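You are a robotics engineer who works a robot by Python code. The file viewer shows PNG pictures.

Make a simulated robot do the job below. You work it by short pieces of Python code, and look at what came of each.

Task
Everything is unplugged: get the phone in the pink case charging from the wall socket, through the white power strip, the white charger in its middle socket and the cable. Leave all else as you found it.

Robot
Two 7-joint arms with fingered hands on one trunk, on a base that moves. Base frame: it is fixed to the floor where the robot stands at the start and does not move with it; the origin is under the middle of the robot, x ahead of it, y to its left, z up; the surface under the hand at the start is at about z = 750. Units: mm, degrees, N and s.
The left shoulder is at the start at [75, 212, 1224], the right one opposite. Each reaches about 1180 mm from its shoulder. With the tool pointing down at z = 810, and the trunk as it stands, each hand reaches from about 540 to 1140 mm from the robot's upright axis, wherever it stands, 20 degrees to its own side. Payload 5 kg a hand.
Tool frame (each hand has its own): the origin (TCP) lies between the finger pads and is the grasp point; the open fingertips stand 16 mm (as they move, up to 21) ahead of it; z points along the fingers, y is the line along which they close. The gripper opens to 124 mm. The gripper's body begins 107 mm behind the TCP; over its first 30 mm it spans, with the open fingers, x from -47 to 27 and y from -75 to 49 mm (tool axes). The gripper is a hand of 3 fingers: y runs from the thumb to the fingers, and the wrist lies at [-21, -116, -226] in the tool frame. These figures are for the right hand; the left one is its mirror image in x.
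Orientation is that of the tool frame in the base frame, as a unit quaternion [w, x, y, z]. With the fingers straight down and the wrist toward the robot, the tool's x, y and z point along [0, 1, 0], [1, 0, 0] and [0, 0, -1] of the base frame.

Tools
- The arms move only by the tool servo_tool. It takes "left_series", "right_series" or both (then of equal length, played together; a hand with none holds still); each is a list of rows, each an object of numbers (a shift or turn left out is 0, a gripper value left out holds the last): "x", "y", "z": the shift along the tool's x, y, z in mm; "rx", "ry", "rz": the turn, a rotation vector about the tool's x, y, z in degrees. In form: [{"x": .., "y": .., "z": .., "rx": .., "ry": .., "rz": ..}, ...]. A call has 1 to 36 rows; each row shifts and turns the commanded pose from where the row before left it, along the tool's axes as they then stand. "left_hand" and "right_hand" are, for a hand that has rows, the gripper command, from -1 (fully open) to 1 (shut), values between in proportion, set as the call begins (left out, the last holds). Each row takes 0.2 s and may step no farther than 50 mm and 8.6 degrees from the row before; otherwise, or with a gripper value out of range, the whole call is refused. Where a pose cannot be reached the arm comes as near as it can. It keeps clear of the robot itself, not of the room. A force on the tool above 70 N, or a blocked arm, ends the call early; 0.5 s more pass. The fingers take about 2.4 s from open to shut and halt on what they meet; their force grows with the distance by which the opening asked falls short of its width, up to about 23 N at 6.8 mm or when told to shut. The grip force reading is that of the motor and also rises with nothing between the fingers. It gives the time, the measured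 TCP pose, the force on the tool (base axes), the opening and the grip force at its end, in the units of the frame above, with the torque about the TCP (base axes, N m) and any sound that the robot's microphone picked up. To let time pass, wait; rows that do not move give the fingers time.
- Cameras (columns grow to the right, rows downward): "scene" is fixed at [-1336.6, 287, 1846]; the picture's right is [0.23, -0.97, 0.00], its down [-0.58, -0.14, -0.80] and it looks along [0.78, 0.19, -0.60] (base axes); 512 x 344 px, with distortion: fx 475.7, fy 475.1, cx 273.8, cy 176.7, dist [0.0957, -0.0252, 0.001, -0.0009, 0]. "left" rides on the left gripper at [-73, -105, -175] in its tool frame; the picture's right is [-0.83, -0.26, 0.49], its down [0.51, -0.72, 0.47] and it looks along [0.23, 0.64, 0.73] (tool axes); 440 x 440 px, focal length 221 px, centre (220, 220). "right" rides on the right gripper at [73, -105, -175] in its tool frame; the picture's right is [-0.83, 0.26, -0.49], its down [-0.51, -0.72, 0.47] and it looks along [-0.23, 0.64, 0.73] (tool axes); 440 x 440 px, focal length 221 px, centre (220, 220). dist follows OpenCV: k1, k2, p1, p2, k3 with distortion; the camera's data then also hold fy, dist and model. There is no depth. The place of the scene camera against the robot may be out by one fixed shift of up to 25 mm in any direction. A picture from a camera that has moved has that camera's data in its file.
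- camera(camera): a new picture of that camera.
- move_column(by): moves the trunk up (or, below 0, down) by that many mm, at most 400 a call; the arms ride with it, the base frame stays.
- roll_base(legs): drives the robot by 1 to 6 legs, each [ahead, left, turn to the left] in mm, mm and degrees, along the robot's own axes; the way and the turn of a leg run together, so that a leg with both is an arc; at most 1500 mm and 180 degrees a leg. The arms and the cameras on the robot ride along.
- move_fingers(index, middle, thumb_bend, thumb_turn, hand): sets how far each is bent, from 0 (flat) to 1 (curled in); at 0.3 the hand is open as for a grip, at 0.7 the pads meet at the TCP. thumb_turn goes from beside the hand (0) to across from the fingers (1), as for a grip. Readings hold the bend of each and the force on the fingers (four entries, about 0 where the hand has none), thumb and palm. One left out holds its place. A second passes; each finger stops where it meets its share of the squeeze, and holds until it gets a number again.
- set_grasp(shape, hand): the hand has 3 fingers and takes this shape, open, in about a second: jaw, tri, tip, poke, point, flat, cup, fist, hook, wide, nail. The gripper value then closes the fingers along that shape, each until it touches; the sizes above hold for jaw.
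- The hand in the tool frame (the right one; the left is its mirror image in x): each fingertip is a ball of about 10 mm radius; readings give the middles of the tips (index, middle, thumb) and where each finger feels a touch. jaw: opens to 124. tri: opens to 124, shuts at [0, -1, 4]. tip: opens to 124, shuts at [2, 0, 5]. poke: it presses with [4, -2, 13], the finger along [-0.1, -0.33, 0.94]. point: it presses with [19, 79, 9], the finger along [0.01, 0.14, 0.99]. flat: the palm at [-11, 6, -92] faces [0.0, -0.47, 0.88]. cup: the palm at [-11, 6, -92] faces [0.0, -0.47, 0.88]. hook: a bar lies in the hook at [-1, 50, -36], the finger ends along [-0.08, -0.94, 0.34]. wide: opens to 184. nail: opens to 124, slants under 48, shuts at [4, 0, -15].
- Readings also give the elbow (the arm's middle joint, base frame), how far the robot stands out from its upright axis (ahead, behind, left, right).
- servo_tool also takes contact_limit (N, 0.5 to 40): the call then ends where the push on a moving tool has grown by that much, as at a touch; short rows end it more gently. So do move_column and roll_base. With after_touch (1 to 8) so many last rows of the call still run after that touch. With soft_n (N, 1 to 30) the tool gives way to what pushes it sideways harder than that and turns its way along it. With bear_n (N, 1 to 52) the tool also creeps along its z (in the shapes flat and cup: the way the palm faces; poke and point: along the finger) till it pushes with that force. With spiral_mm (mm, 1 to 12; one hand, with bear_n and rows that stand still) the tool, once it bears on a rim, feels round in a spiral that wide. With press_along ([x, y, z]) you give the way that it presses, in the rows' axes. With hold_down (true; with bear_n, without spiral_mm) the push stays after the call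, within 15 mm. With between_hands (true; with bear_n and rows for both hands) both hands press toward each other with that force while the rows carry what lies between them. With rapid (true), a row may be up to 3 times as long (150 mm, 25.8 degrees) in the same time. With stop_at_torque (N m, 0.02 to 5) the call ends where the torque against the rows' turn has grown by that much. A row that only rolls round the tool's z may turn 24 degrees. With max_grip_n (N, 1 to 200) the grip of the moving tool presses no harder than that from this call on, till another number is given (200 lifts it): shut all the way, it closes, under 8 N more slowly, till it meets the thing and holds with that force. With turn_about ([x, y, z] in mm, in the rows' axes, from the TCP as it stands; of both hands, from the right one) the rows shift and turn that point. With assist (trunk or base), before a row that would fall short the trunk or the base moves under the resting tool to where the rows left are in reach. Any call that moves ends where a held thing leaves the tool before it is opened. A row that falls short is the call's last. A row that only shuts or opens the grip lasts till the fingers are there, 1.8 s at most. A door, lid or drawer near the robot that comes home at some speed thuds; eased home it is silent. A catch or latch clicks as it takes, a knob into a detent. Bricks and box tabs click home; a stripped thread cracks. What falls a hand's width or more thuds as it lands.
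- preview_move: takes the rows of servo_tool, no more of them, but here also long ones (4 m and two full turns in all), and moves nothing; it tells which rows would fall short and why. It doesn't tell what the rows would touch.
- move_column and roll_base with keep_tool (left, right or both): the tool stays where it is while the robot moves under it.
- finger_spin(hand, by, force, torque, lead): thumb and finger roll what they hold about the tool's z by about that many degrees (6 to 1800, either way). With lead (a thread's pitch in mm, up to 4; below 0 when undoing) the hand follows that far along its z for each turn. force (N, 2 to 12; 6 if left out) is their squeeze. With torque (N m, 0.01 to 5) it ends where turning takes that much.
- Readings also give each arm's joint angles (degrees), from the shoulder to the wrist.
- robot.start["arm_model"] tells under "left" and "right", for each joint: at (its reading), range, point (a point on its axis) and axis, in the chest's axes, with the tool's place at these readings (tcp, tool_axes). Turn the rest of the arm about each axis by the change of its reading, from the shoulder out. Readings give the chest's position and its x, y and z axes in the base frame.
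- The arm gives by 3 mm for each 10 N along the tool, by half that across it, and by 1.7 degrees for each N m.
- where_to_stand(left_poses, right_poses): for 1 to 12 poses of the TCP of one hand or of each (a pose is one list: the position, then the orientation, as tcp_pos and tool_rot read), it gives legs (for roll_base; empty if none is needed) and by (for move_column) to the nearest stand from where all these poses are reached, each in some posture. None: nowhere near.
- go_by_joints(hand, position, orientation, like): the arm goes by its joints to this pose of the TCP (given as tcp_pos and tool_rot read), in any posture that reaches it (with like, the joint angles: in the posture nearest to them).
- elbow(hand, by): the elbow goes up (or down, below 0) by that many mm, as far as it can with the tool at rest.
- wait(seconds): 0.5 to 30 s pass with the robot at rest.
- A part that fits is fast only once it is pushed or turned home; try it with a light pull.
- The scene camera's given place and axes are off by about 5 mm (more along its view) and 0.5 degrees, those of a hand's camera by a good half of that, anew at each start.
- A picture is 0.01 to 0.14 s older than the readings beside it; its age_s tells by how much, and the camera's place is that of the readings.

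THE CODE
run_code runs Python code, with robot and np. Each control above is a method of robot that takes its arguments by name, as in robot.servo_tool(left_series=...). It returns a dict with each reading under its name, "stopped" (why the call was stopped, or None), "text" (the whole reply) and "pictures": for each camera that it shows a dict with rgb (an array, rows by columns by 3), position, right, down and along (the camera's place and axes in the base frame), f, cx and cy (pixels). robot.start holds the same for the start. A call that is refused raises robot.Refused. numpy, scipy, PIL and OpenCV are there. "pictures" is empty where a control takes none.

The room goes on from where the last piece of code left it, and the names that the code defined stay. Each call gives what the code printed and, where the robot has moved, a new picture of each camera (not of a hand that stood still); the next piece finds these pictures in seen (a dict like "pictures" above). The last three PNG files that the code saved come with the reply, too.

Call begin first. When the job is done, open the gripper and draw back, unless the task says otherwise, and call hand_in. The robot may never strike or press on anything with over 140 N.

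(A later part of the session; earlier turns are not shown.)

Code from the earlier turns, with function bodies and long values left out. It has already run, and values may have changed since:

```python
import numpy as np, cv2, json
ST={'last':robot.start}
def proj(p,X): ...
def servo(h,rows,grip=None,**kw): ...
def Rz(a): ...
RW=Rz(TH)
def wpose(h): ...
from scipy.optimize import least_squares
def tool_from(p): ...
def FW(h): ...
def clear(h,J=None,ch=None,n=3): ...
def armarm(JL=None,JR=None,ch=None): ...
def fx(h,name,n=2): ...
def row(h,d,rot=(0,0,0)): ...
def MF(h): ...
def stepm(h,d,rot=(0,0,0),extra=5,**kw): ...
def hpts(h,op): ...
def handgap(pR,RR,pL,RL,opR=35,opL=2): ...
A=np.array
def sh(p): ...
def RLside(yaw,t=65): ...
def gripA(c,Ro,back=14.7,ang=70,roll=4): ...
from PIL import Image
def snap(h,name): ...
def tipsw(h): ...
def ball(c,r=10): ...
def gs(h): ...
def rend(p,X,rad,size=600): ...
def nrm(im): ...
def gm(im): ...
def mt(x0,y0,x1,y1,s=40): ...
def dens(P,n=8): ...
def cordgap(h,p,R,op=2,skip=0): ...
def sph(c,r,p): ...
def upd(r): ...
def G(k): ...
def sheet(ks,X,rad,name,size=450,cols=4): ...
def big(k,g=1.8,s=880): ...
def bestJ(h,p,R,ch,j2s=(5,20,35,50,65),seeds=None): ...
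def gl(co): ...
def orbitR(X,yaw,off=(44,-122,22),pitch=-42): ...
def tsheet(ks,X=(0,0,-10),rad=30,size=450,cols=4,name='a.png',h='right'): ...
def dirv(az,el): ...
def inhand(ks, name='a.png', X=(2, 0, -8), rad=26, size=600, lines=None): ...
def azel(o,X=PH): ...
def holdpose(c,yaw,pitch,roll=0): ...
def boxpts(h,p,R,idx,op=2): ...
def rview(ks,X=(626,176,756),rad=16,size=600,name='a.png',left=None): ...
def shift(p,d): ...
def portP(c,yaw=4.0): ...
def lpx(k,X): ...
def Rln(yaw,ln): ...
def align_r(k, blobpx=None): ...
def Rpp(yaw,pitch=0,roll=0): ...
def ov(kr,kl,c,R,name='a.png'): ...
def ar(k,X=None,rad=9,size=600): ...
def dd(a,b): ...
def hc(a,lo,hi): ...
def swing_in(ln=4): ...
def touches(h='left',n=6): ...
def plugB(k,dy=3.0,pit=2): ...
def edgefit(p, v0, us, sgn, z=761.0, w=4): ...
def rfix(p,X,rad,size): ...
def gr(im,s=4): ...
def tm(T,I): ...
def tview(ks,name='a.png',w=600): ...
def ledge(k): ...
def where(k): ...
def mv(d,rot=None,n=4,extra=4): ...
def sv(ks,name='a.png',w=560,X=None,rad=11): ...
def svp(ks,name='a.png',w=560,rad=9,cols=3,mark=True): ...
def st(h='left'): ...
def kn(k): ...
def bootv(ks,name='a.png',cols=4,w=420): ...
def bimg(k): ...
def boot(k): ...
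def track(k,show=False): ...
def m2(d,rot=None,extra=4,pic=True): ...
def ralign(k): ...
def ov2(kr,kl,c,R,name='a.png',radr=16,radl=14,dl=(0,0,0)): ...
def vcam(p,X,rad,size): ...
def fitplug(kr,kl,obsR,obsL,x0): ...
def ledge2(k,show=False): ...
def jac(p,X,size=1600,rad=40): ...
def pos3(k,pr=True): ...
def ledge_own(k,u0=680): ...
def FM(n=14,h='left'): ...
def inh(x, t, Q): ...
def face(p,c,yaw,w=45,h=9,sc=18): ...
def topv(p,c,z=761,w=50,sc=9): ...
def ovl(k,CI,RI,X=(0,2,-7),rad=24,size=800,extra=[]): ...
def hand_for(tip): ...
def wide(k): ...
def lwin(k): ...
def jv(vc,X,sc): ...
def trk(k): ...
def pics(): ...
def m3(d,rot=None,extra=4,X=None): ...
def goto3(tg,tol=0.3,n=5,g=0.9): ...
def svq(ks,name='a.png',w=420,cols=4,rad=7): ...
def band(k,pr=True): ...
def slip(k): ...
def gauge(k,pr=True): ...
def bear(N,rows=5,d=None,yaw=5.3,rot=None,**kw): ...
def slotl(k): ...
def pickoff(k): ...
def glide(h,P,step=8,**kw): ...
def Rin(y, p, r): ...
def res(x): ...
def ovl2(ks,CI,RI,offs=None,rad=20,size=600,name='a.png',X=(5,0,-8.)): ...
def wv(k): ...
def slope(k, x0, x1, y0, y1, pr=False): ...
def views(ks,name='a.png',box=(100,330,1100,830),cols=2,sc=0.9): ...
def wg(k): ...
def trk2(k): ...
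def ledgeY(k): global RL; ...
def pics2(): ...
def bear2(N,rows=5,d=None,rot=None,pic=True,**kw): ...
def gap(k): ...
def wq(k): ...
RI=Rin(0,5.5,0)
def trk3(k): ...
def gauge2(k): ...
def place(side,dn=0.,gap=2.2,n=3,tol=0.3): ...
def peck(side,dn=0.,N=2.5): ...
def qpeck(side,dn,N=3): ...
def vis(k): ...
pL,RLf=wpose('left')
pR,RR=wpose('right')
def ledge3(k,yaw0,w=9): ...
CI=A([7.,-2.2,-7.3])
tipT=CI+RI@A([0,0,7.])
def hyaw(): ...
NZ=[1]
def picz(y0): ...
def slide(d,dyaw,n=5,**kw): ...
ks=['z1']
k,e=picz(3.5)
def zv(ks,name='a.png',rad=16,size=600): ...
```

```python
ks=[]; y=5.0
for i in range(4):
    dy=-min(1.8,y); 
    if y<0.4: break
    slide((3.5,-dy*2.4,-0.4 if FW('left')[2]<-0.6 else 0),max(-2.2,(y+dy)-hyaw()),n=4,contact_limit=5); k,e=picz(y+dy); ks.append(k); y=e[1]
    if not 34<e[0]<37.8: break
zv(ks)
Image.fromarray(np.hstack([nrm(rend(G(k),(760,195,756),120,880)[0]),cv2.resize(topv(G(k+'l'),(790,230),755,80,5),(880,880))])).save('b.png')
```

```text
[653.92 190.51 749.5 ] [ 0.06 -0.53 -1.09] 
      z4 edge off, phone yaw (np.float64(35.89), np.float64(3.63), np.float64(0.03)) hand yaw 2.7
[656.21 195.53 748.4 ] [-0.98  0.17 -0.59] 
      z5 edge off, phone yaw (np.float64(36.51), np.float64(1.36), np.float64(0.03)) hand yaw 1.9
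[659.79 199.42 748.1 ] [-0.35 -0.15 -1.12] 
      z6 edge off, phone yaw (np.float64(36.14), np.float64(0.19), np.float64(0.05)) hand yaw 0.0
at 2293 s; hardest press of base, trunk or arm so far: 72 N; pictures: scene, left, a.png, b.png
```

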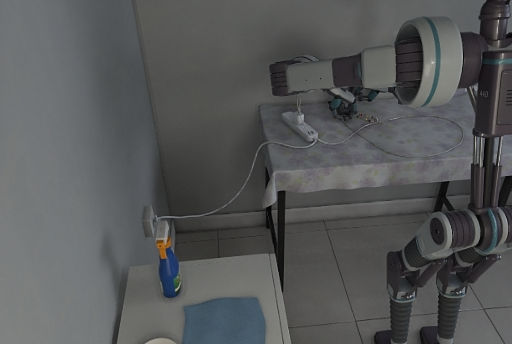

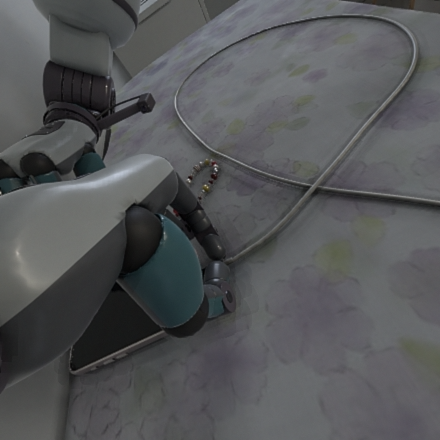

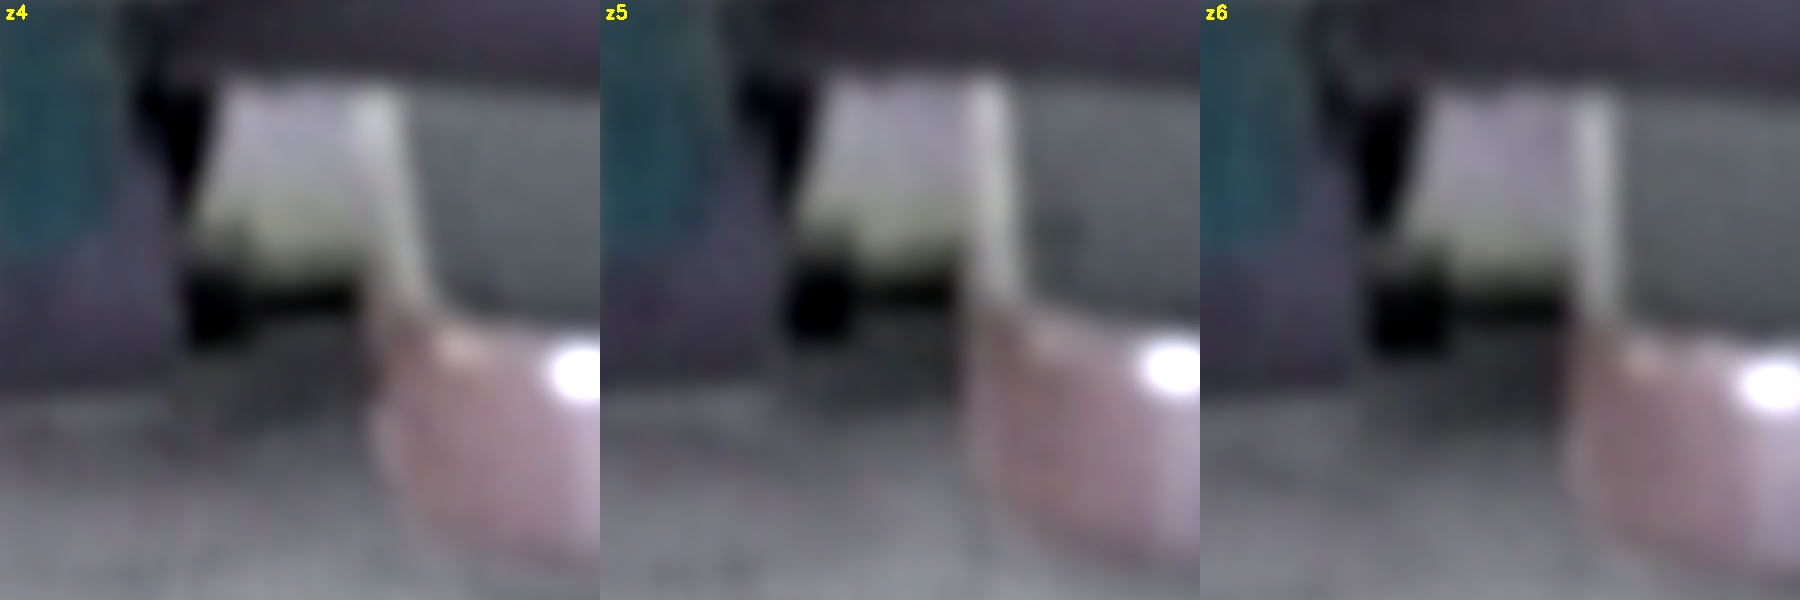

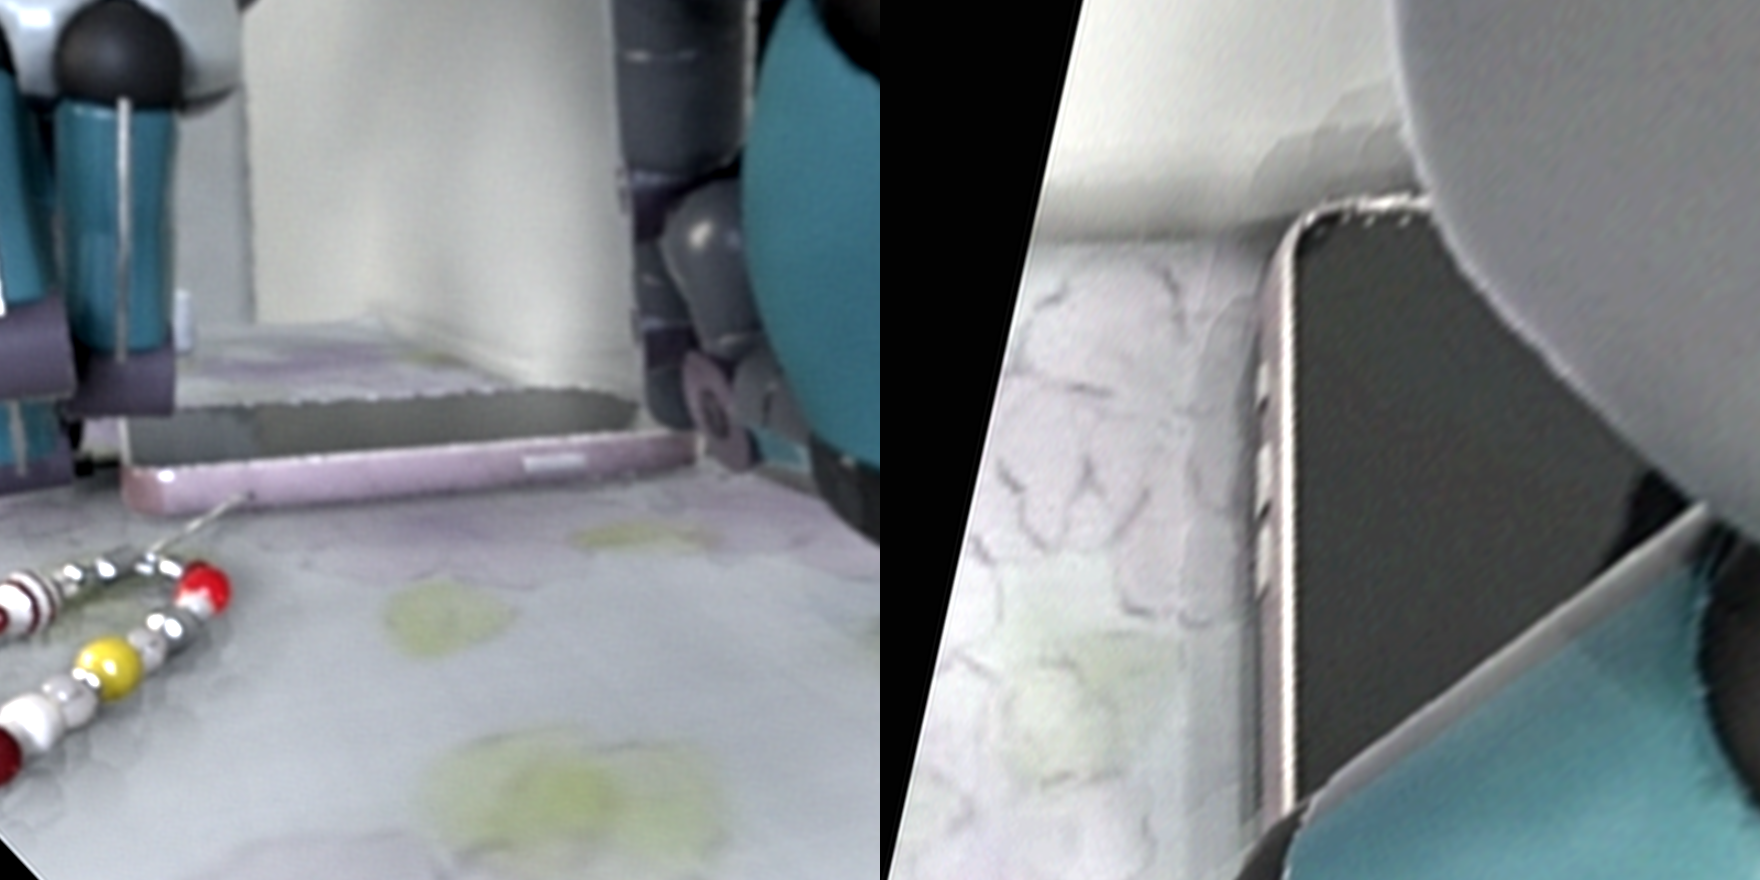

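```python
PHY=0.; AX=A([1.,0,0]); SD=A([0,1.,0])
stepm('left',(0,0,-0.5),extra=3)
r=servo('left',[row('left',(1.5,0,0))]*8+[{}]*2,contact_limit=3); print(wpose('left')[0],FW('left'),r['stopped']); k,e=picz(0); ks=[k]
if not r['stopped']:
    r=servo('left',[row('left',(1.0,0,0))]*12+[{}]*2,contact_limit=3); print(wpose('left')[0],FW('left'),r['stopped']); k,e=picz(0); ks.append(k)
zv(ks)
Image.fromarray(np.hstack([nrm(rend(G(k),(770,195,756),120,880)[0]),cv2.resize(topv(G(k+'l'),(800,230),755,80,5),(880,880))])).save('b.png')
print(handgap(*wpose('right'),*wpose('left')),clear('left'),armarm())
```

```text
[660.4  199.62 747.9 ] F [-0.04 -0.06 -0.72] M [-0.01, 0.04, 0.01] 0.2  
[667.41 197.23 747.3 ] [-0.56  0.21  0.3 ] stopped in row 7 (left hand): the force on the tool changed by as much as was asked; the commanded pose now lies on the row's line, as far along as the tool got
      z7 edge off, phone yaw (np.float64(36.84), np.float64(-0.28), np.float64(0.05)) hand yaw 0.0
(np.float64(37.80798007726022), 4) [(14, 'arc', 'fore'), (55, 'phone', 'hand'), (65, 'table', 'hand')] (99, 'hand', 'hand')
at 2296 s; hardest press of base, trunk or arm so far: 72 N; pictures: scene, left, a.png, b.png
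```

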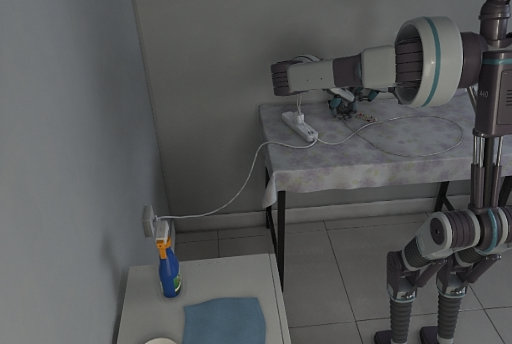

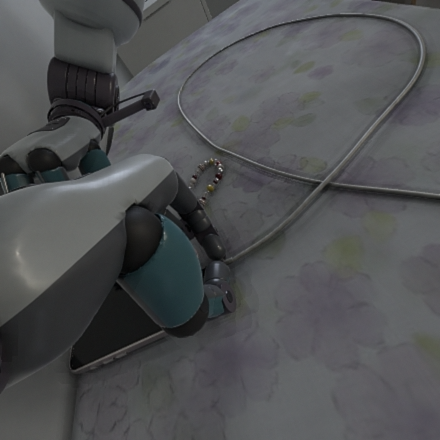

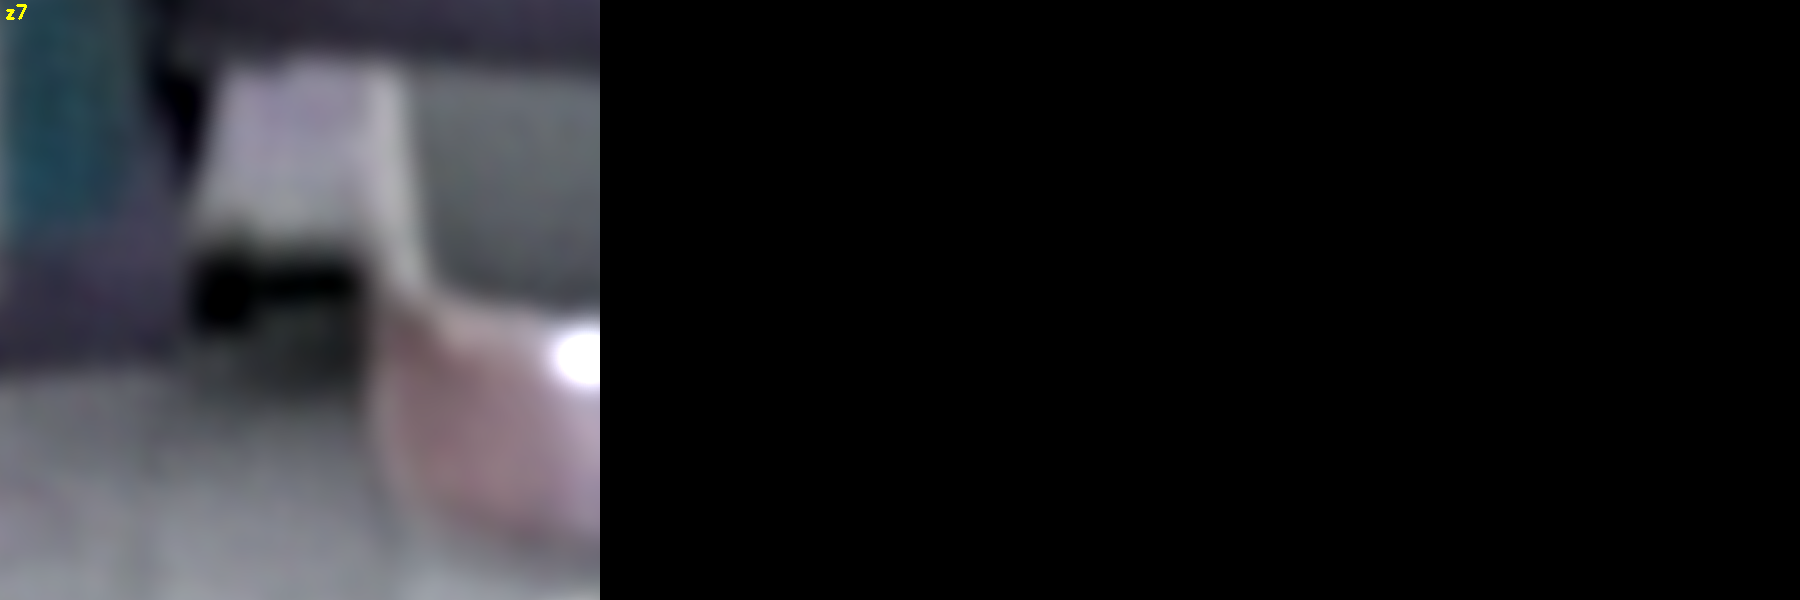

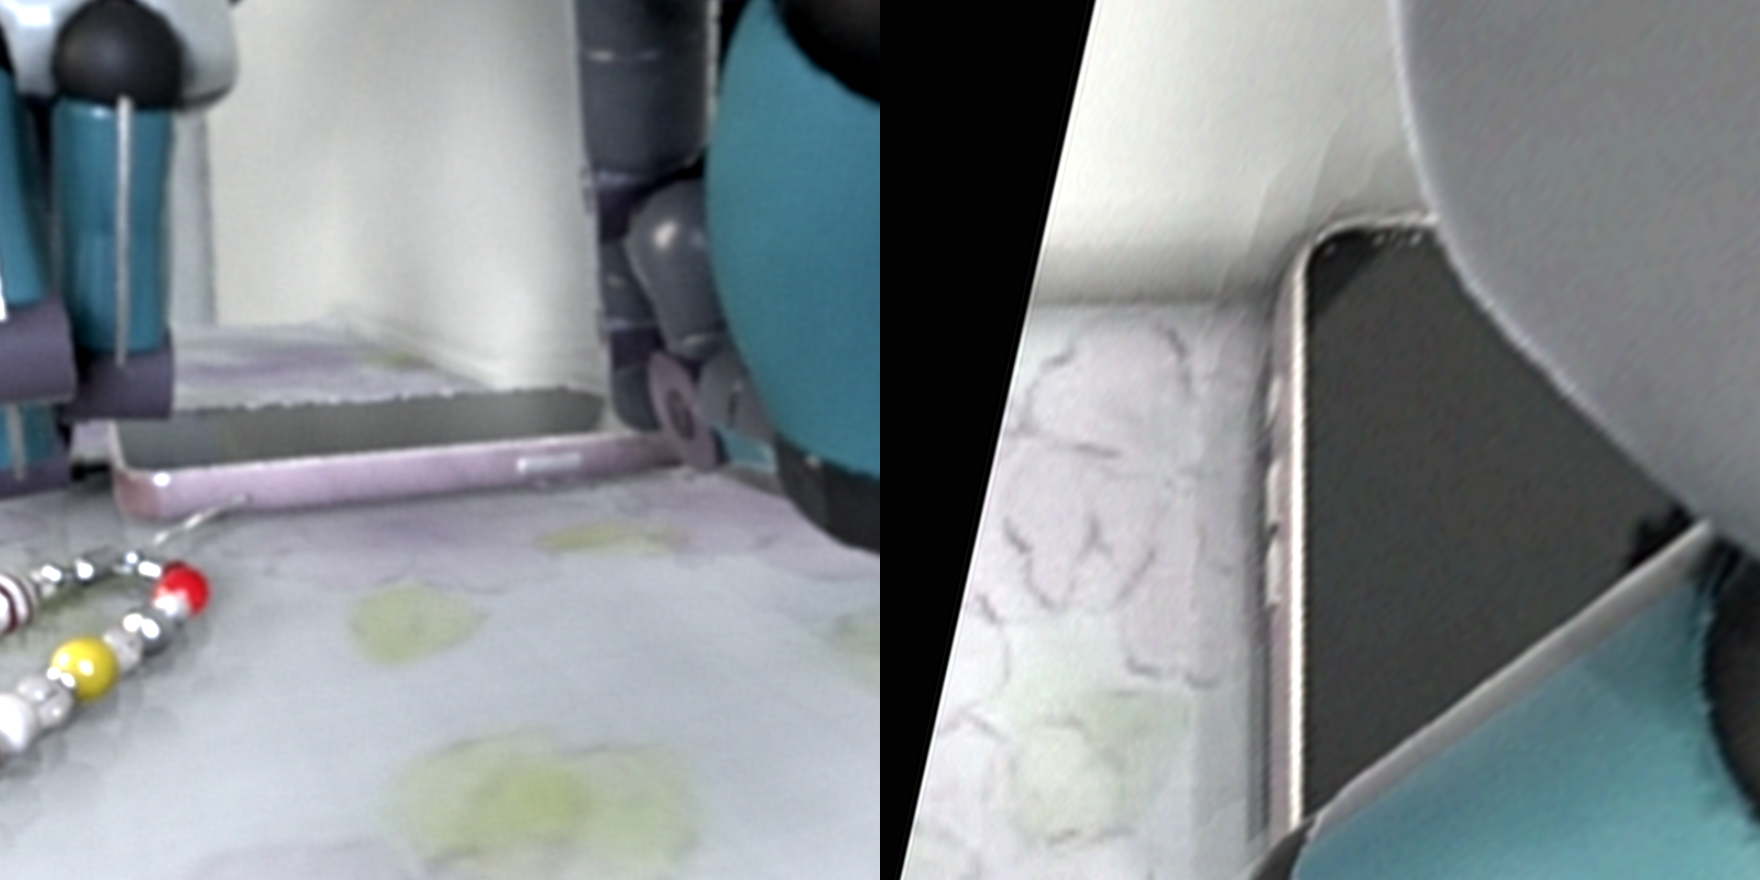

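```python
pR,RR=wpose('right'); pL,RLf=wpose('left'); d=A([-8,14,-5.]); print(handgap(pR+d,RR,pL+A([6,0,0]),RLf))
glide('right',pR+d,step=6)
REF=fx('right','z8',3); XV=wpose('left')[0]+A([12,2,8.]); print(XV)
def b3(N,rows=6,d=None,**kw):
    bear2(N,rows,d=d,pic=False,**kw); k,e=picz(0); print('      ',ST['last'].get('left_touch'),FW('left')); return k
ks=['z8',b3(3),b3(6)]
views(ks,box=(200,300,1000,900),cols=3,sc=0.75)
```

```text
(np.float64(19.69590787865437), 4)
right [790.96 142.74 776.9 ] [ 0.27 -0.26 -0.25] 39.4 
[679.87 199.91 756.1 ]
bear 3 [668.02 197.43 748.2 ] F along/side/up [-2.81 -0.14  0.58] 0.2 
      z8 edge off, phone yaw (np.float64(35.47), np.float64(0.24), np.float64(0.04)) hand yaw 0.0
       [[-2.8, 2.6, -5.7], None, [-2.0, -6.9, -6.2]] [-3.11 -0.34  0.4 ]
bear 6 [668.07 197.3  749.  ] F along/side/up [-4.23 -0.99  0.23] 0.2 
      z9 edge off, phone yaw (np.float64(36.38), np.float64(0.19), np.float64(0.03)) hand yaw -0.1
       [[-4.3, 1.0, -5.4], None, [-2.4, -7.2, -7.3]] [-3.98  0.2   0.6 ]
at 2301 s; hardest press of base, trunk or arm so far: 72 N; pictures: scene, right, a.png
```

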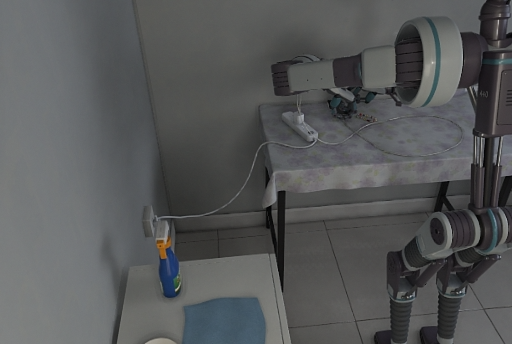

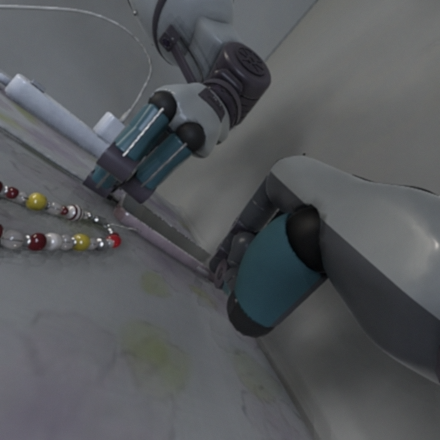

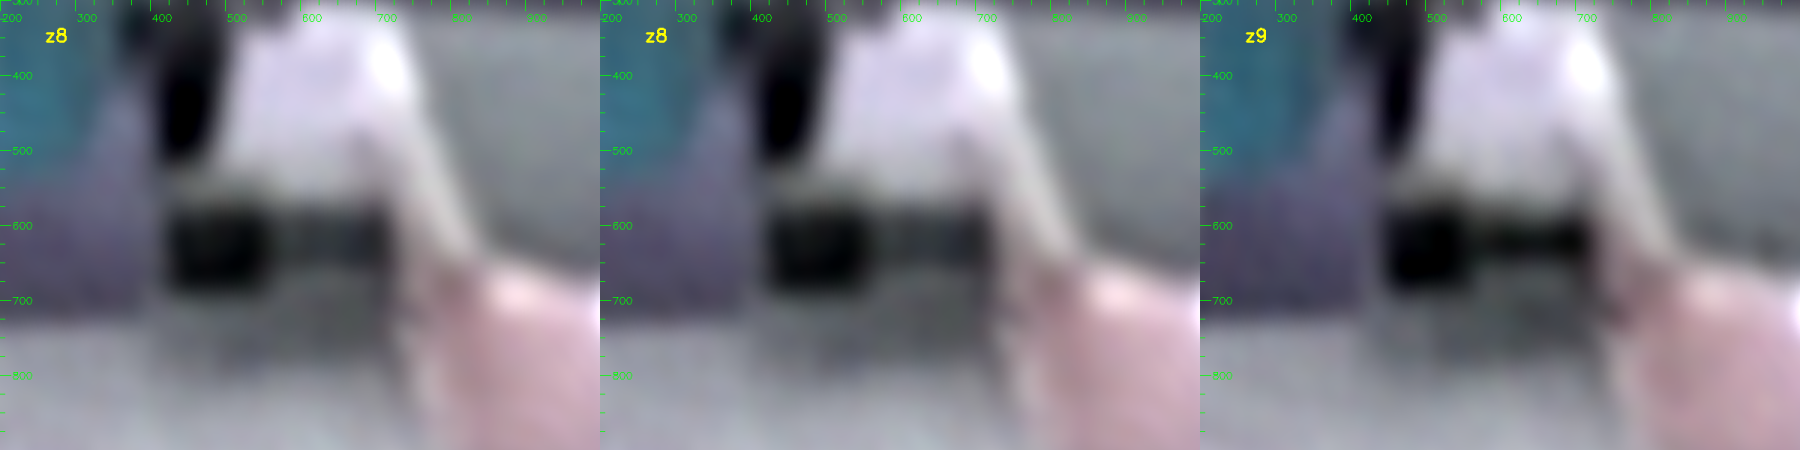

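```python
ks=['z9',b3(10,7,max_grip_n=23)]
ks.append(b3(14,7))
views(ks,box=(200,300,1000,900),cols=3,sc=0.75)
```

```text
bear 10 [670.62 196.68 748.2 ] F along/side/up [-7.37 -1.82  0.75] 0.2 
      z10 edge off, phone yaw (np.float64(38.05), np.float64(0.11), np.float64(0.04)) hand yaw -0.1
       [[-3.0, 2.4, -6.6], None, [-4.0, -7.5, -6.1]] [-6.9  -1.91  1.6 ]
bear 14 [672.  198.4 749. ] F along/side/up [-10.99  -0.53   2.01] 0.2 
      z11 edge off, phone yaw (np.float64(36.5), np.float64(0.33), np.float64(0.04)) hand yaw -0.1
       [[-4.9, 2.3, -5.6], None, [-5.4, -8.2, -5.9]] [-13.08   1.56   2.5 ]
at 2304 s; hardest press of base, trunk or arm so far: 72 N; pictures: scene, left, a.png
```

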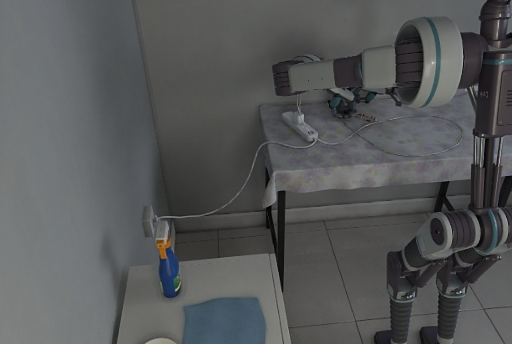

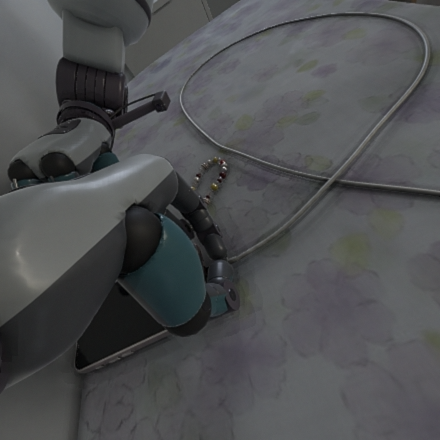

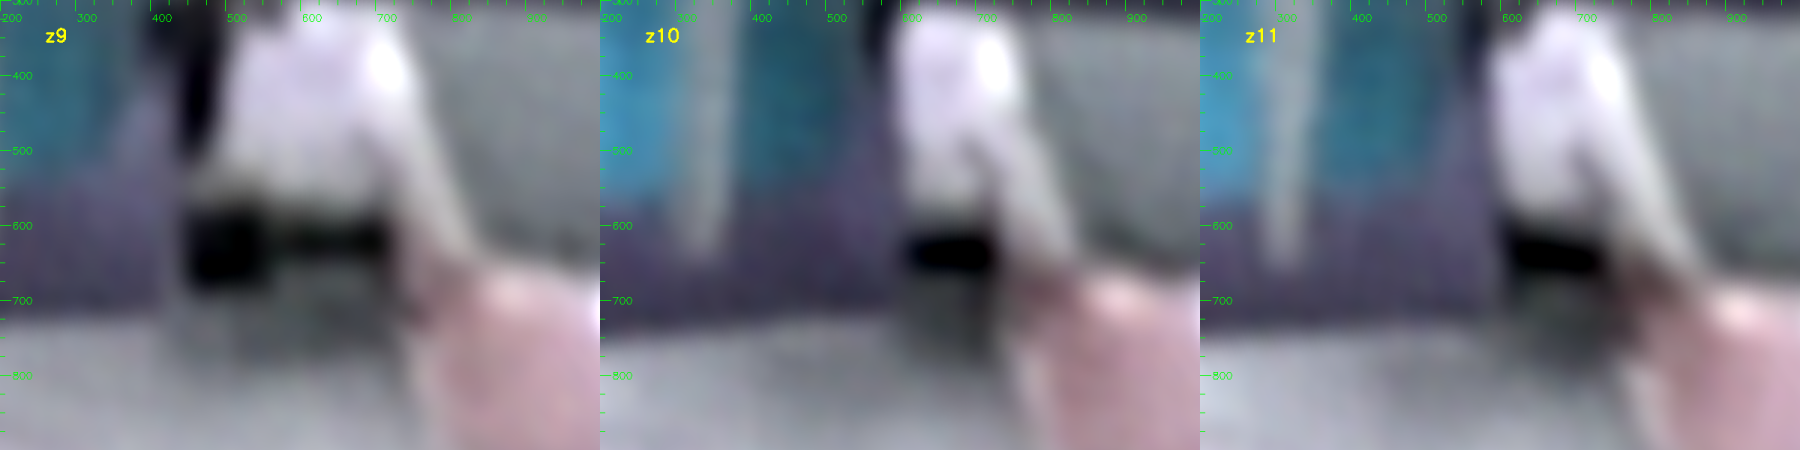

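```python
ks=['z11']
ks.append(b3(8,6,d=[A([0,0,-0.7])]*2))
views(ks,box=(200,300,1000,900),cols=3,sc=0.75); print(ST['last']['left_fingertips'])
```

```text
bear 8 [672.18 198.02 748.1 ] F along/side/up [-8.19  0.4   4.05] 0.2 
      z12 edge off, phone yaw (np.float64(36.57), np.float64(0.32), np.float64(0.04)) hand yaw 0.0
       [[-2.6, 1.7, -6.0], None, [-3.4, -7.9, -5.1]] [-7.71  0.2   3.  ]
[[-7.5, 8.2, -13.8], [12.6, -3.0, -71.0], [-4.6, -13.7, -15.8]]
at 2306 s; hardest press of base, trunk or arm so far: 72 N; pictures: scene, a.png
```

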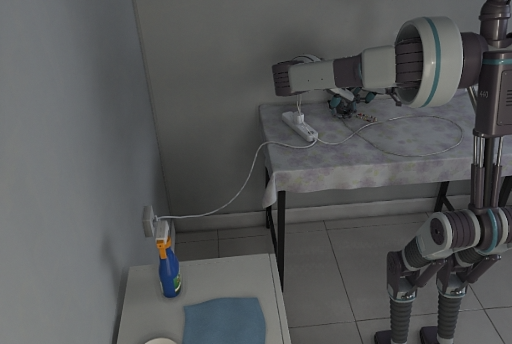

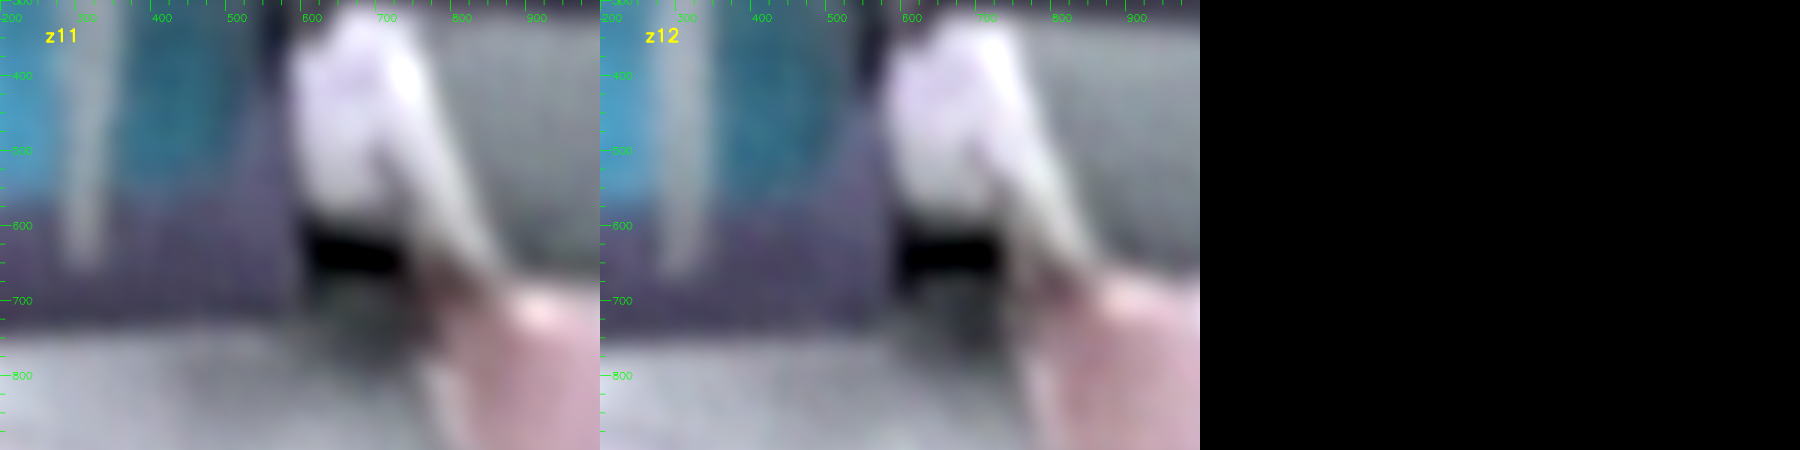

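```python
ks=['z12']
for i in range(5):
    k=b3(8,5,d=[A([0,0,0.8])]); ks.append(k); F=MF('left')
    if F[2]<0.7: break
views(ks,box=(200,300,1000,900),cols=3,sc=0.75); print(ST['last']['left_fingertips'])
```

```text
bear 8 [671.96 197.99 749.  ] F along/side/up [-9.15 -0.62  0.87] 0.2 
      z13 edge off, phone yaw (np.float64(37.08), np.float64(0.26), np.float64(0.04)) hand yaw -0.1
       [[0.1, 2.1, -6.0], None, [-3.6, -7.4, -5.9]] [-7.24 -0.83  1.3 ]
bear 8 [672.51 198.32 749.5 ] F along/side/up [-7.19  0.22  1.5 ] 0.2 
      z14 edge off, phone yaw (np.float64(36.18), np.float64(0.18), np.float64(0.04)) hand yaw -0.2
       [[-1.1, 3.0, -6.2], None, [-1.6, -6.9, -5.8]] [-7.86  1.54  0.9 ]
bear 8 [672.41 198.36 749.5 ] F along/side/up [-8.43  0.68  1.71] 0.2 
      z15 edge off, phone yaw (np.float64(36.25), np.float64(0.2), np.float64(0.03)) hand yaw -0.2
       [[-0.6, 3.2, -6.6], None, [-1.4, -6.0, -6.0]] [-8.7   0.99  2.2 ]
bear 8 [672.3  197.76 750.5 ] F along/side/up [-8.21  0.22 -0.31] 0.2 
      z16 edge off, phone yaw (np.float64(35.94), np.float64(0.24), np.float64(0.05)) hand yaw -0.2
       [[-2.0, 2.5, -6.1], None, [-1.7, -7.0, -6.3]] [-7.87  0.36 -0.6 ]
[[-7.2, 8.3, -13.4], [12.6, -3.0, -71.0], [-2.1, -14.3, -14.5]]
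at 2312 s; hardest press of base, trunk or arm so far: 72 N; pictures: scene, a.png
```

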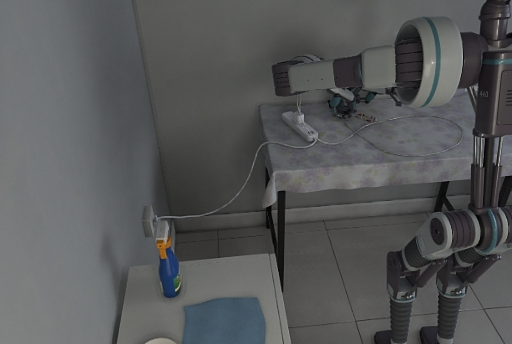

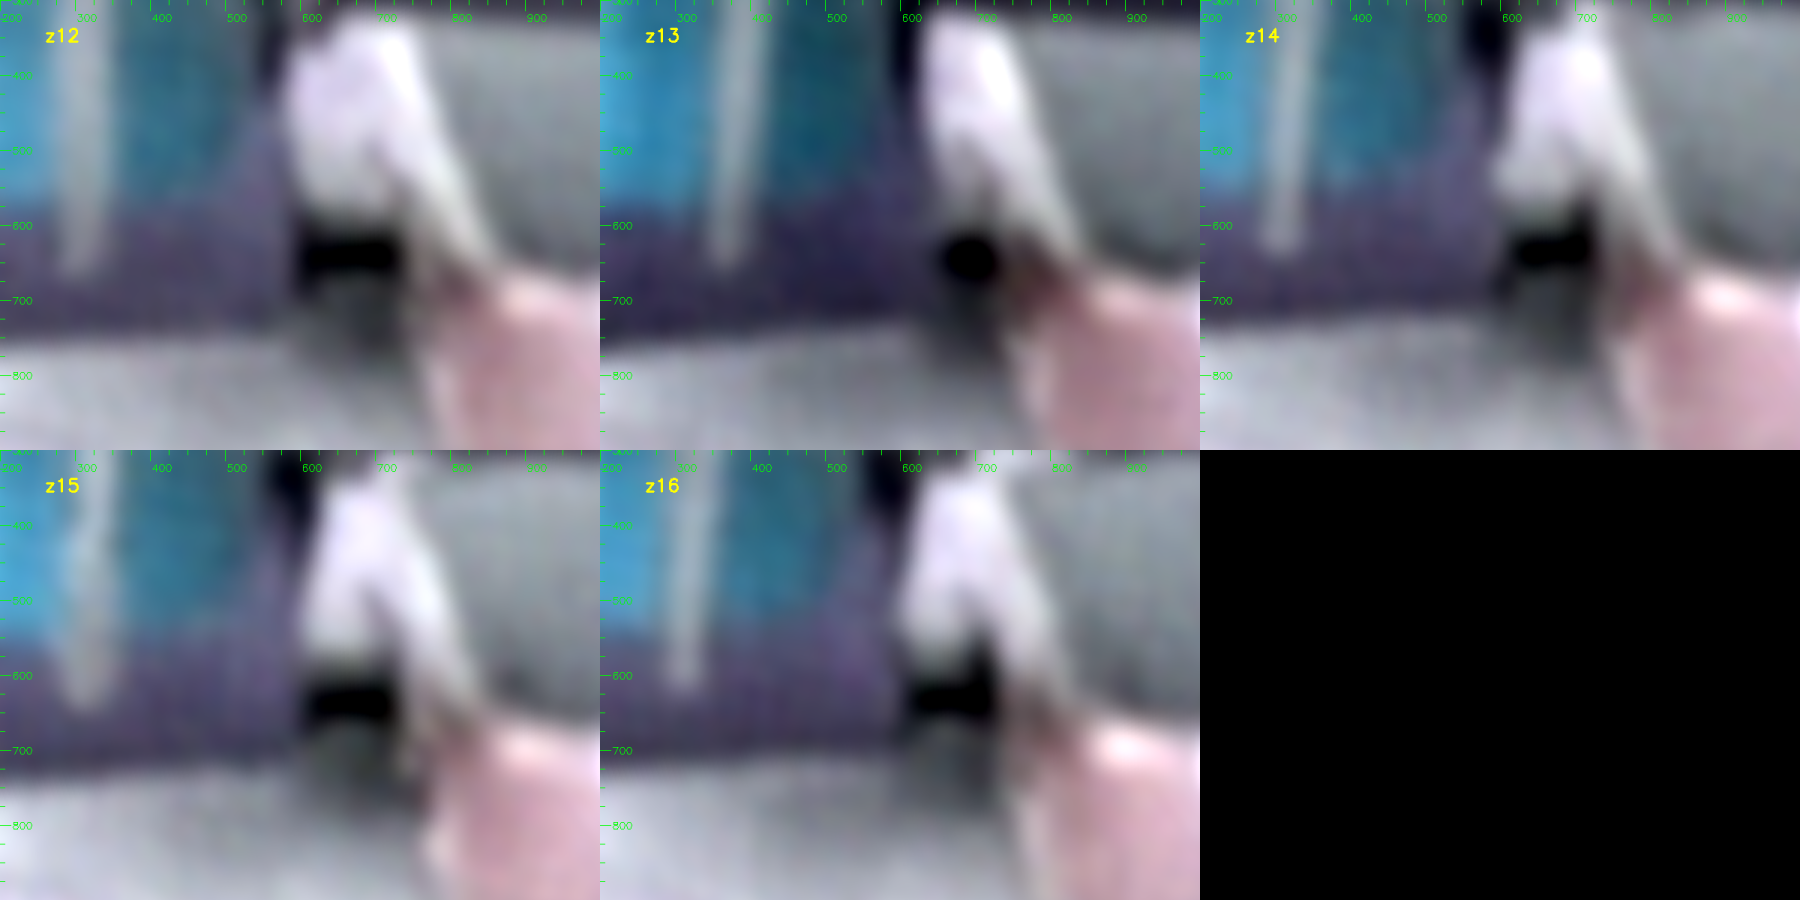

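```python
for i in range(6):
    F=stepm('left',(-0.7,0,0),extra=3)
    if F[0]>-1.0: break
k,e=picz(0); ks=[k]
r=servo('left',[{}]*5,1,max_grip_n=6); print(wpose('left')[0],MF('left'),r['left_width']); k,e=picz(0); ks.append(k)
r=servo('left',[{}]*6,0.88); print(wpose('left')[0],MF('left'),r['left_width'],r.get('left_touch'),r['left_fingertips'],r['stopped']); k,e=picz(0); ks.append(k)
views(ks,box=(200,300,1000,900),cols=3,sc=0.75)
```

```text
[672.3  197.76 750.7 ] F [-6.03  0.73  0.15] M [-0.02, -0.03, 0.05] 0.2  
[671.98 197.77 750.8 ] F [-3.41  0.04 -1.03] M [-0.03, -0.01, 0.05] 0.2  
[671.86 198.03 751.  ] F [-2.46  0.03 -0.02] M [-0.04, -0.01, 0.04] 0.2  
[673.03 196.85 750.2 ] F [ 0.1   0.25 -0.64] M [-0.03, 0.03, 0.05] 0.2  
      z17 edge off, phone yaw (np.float64(35.71), np.float64(0.53), np.float64(0.04)) hand yaw -0.1
[672.42 196.65 750.1 ] [-1.06 -0.21 -0.8 ] 0.2
      z18 edge off, phone yaw (np.float64(35.51), np.float64(0.2), np.float64(0.02)) hand yaw -0.2
[673.03 196.85 750.4 ] [-0.4  -0.27  0.04] 8.5 None [[-6.0, 14.0, -14.4], [12.8, -3.4, -57.1], [-3.6, -15.6, -17.0]] None
      z19 edge off, phone yaw (np.float64(35.74), np.float64(0.06), np.float64(0.04)) hand yaw -0.2
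at 2319 s; hardest press of base, trunk or arm so far: 72 N; pictures: scene, left, a.png
```

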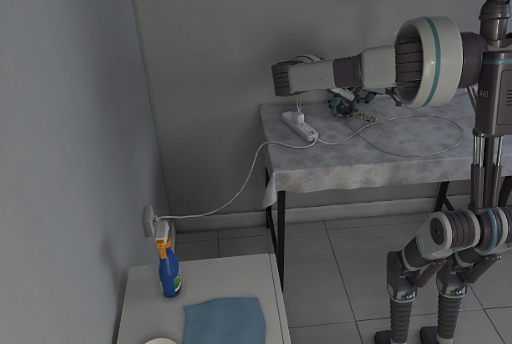

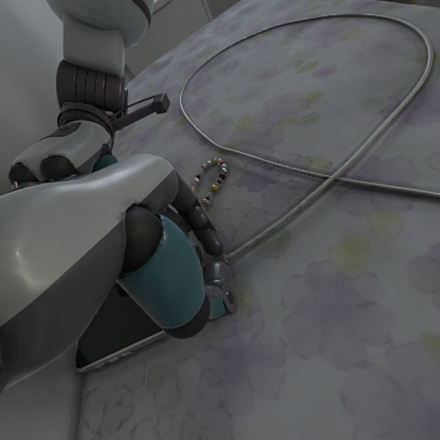

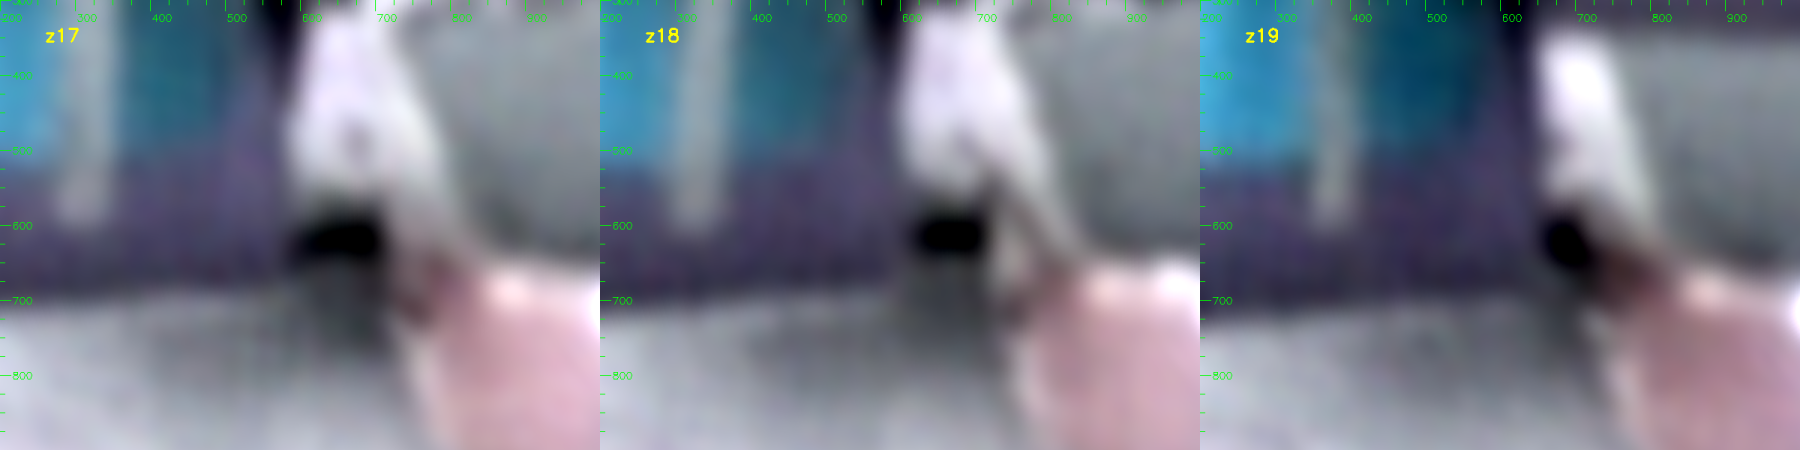

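```python
r=servo('left',[row('left',(-3,0.3,0))]*3+[{}]*4); print(wpose('left')[0],MF('left'),r.get('left_touch')); k,e=picz(0); fx('right',k,6)
views(['z9',k],box=(100,300,1000,900),cols=2,sc=1)
inhand([k+'l','z17l'],'b.png',X=(-5,0,-8),rad=26,size=700)
```

```text
[662.93 198.68 750.  ] [-0.32 -0.31  0.16] None
      z20 edge off, phone yaw (np.float64(34.66), np.float64(0.04), np.float64(0.04)) hand yaw -0.2
at 2321 s; hardest press of base, trunk or arm so far: 72 N; pictures: scene, left, a.png, b.png
```

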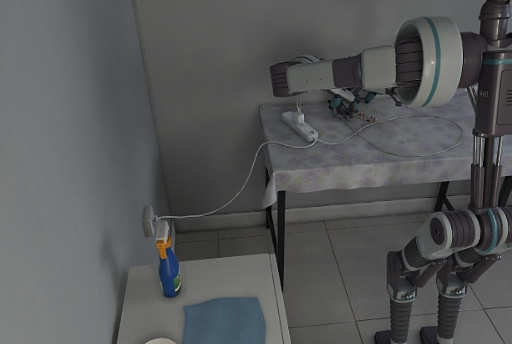

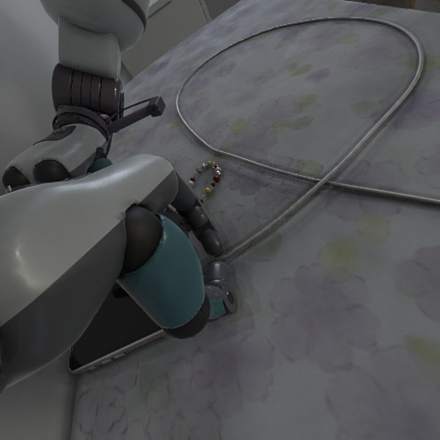

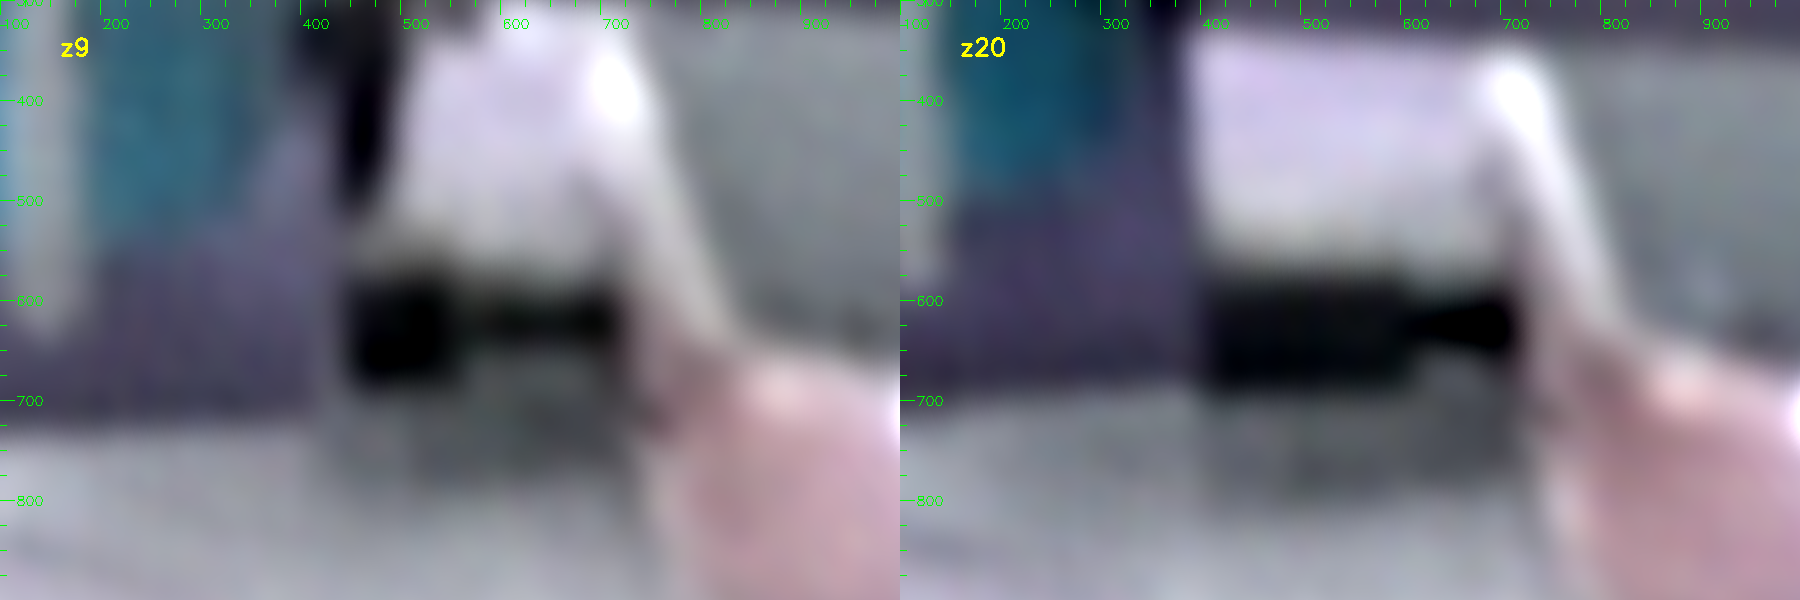

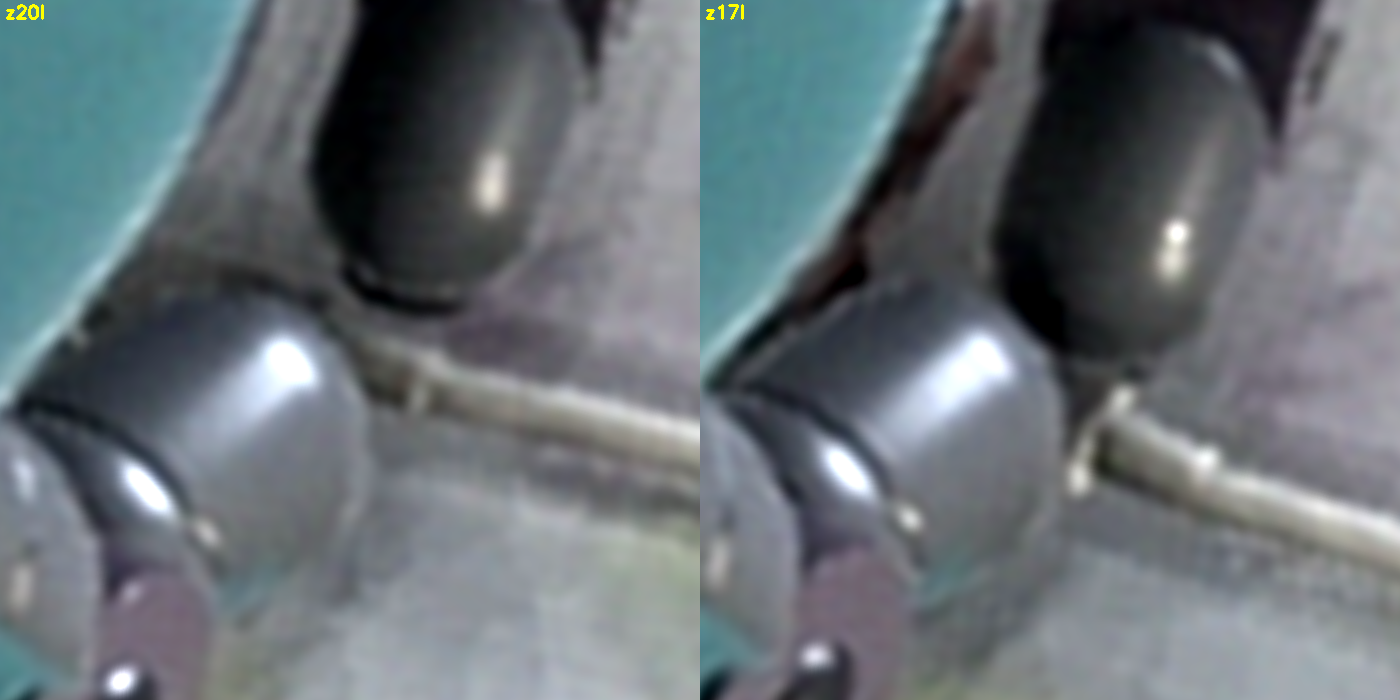

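```python
stepm('left',(0,-1.2,0),extra=3)
r=servo('left',[{}]*8,1,max_grip_n=8); print(wpose('left')[0],MF('left'),FW('left'),r['left_width'],r.get('left_touch'),r['left_fingertips']); k,e=picz(0); ks=[k]
ks.append(b3(4,6,max_grip_n=20))
ks.append(b3(8,6))
views(ks,box=(200,300,1000,900),cols=3,sc=0.75)
```

```text
[663.8  197.29 750.5 ] F [-0.08 -0.04 -0.4 ] M [0.02, 0.0, 0.02] 8.5  
[663.84 197.38 750.4 ] [-0.19 -0.06  0.11] [ 0.47  0.68 -0.5 ] 4.4 [[0.5, 4.5, -6.4], None, [2.4, -6.5, -6.1]] [[-5.4, 12.1, -13.8], [12.9, -4.5, -69.5], [-2.9, -14.3, -15.6]]
      z21 edge off, phone yaw (np.float64(35.68), np.float64(-0.01), np.float64(0.04)) hand yaw -0.2
bear 4 [665.52 197.61 750.1 ] F along/side/up [-2.29  0.69  0.54] 2.5 
      z22 edge off, phone yaw (np.float64(32.97), np.float64(0.81), np.float64(0.03)) hand yaw -0.1
       [[-1.7, 3.7, -5.6], None, [1.9, -6.0, -4.8]] [-3.61  0.91 -0.6 ]
bear 8 [668.48 197.26 750.8 ] F along/side/up [-3.67  0.63  0.04] 0.0 stopped in row 5 (left hand): the held thing left the tool; the commanded pose is now the measured one
      z23 edge off, phone yaw (np.float64(31.26), np.float64(1.7), np.float64(0.05)) hand yaw -0.2
       None [-0.44 -0.05  0.6 ]
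at 2327 s; hardest press of base, trunk or arm so far: 72 N; pictures: scene, left, a.png
```

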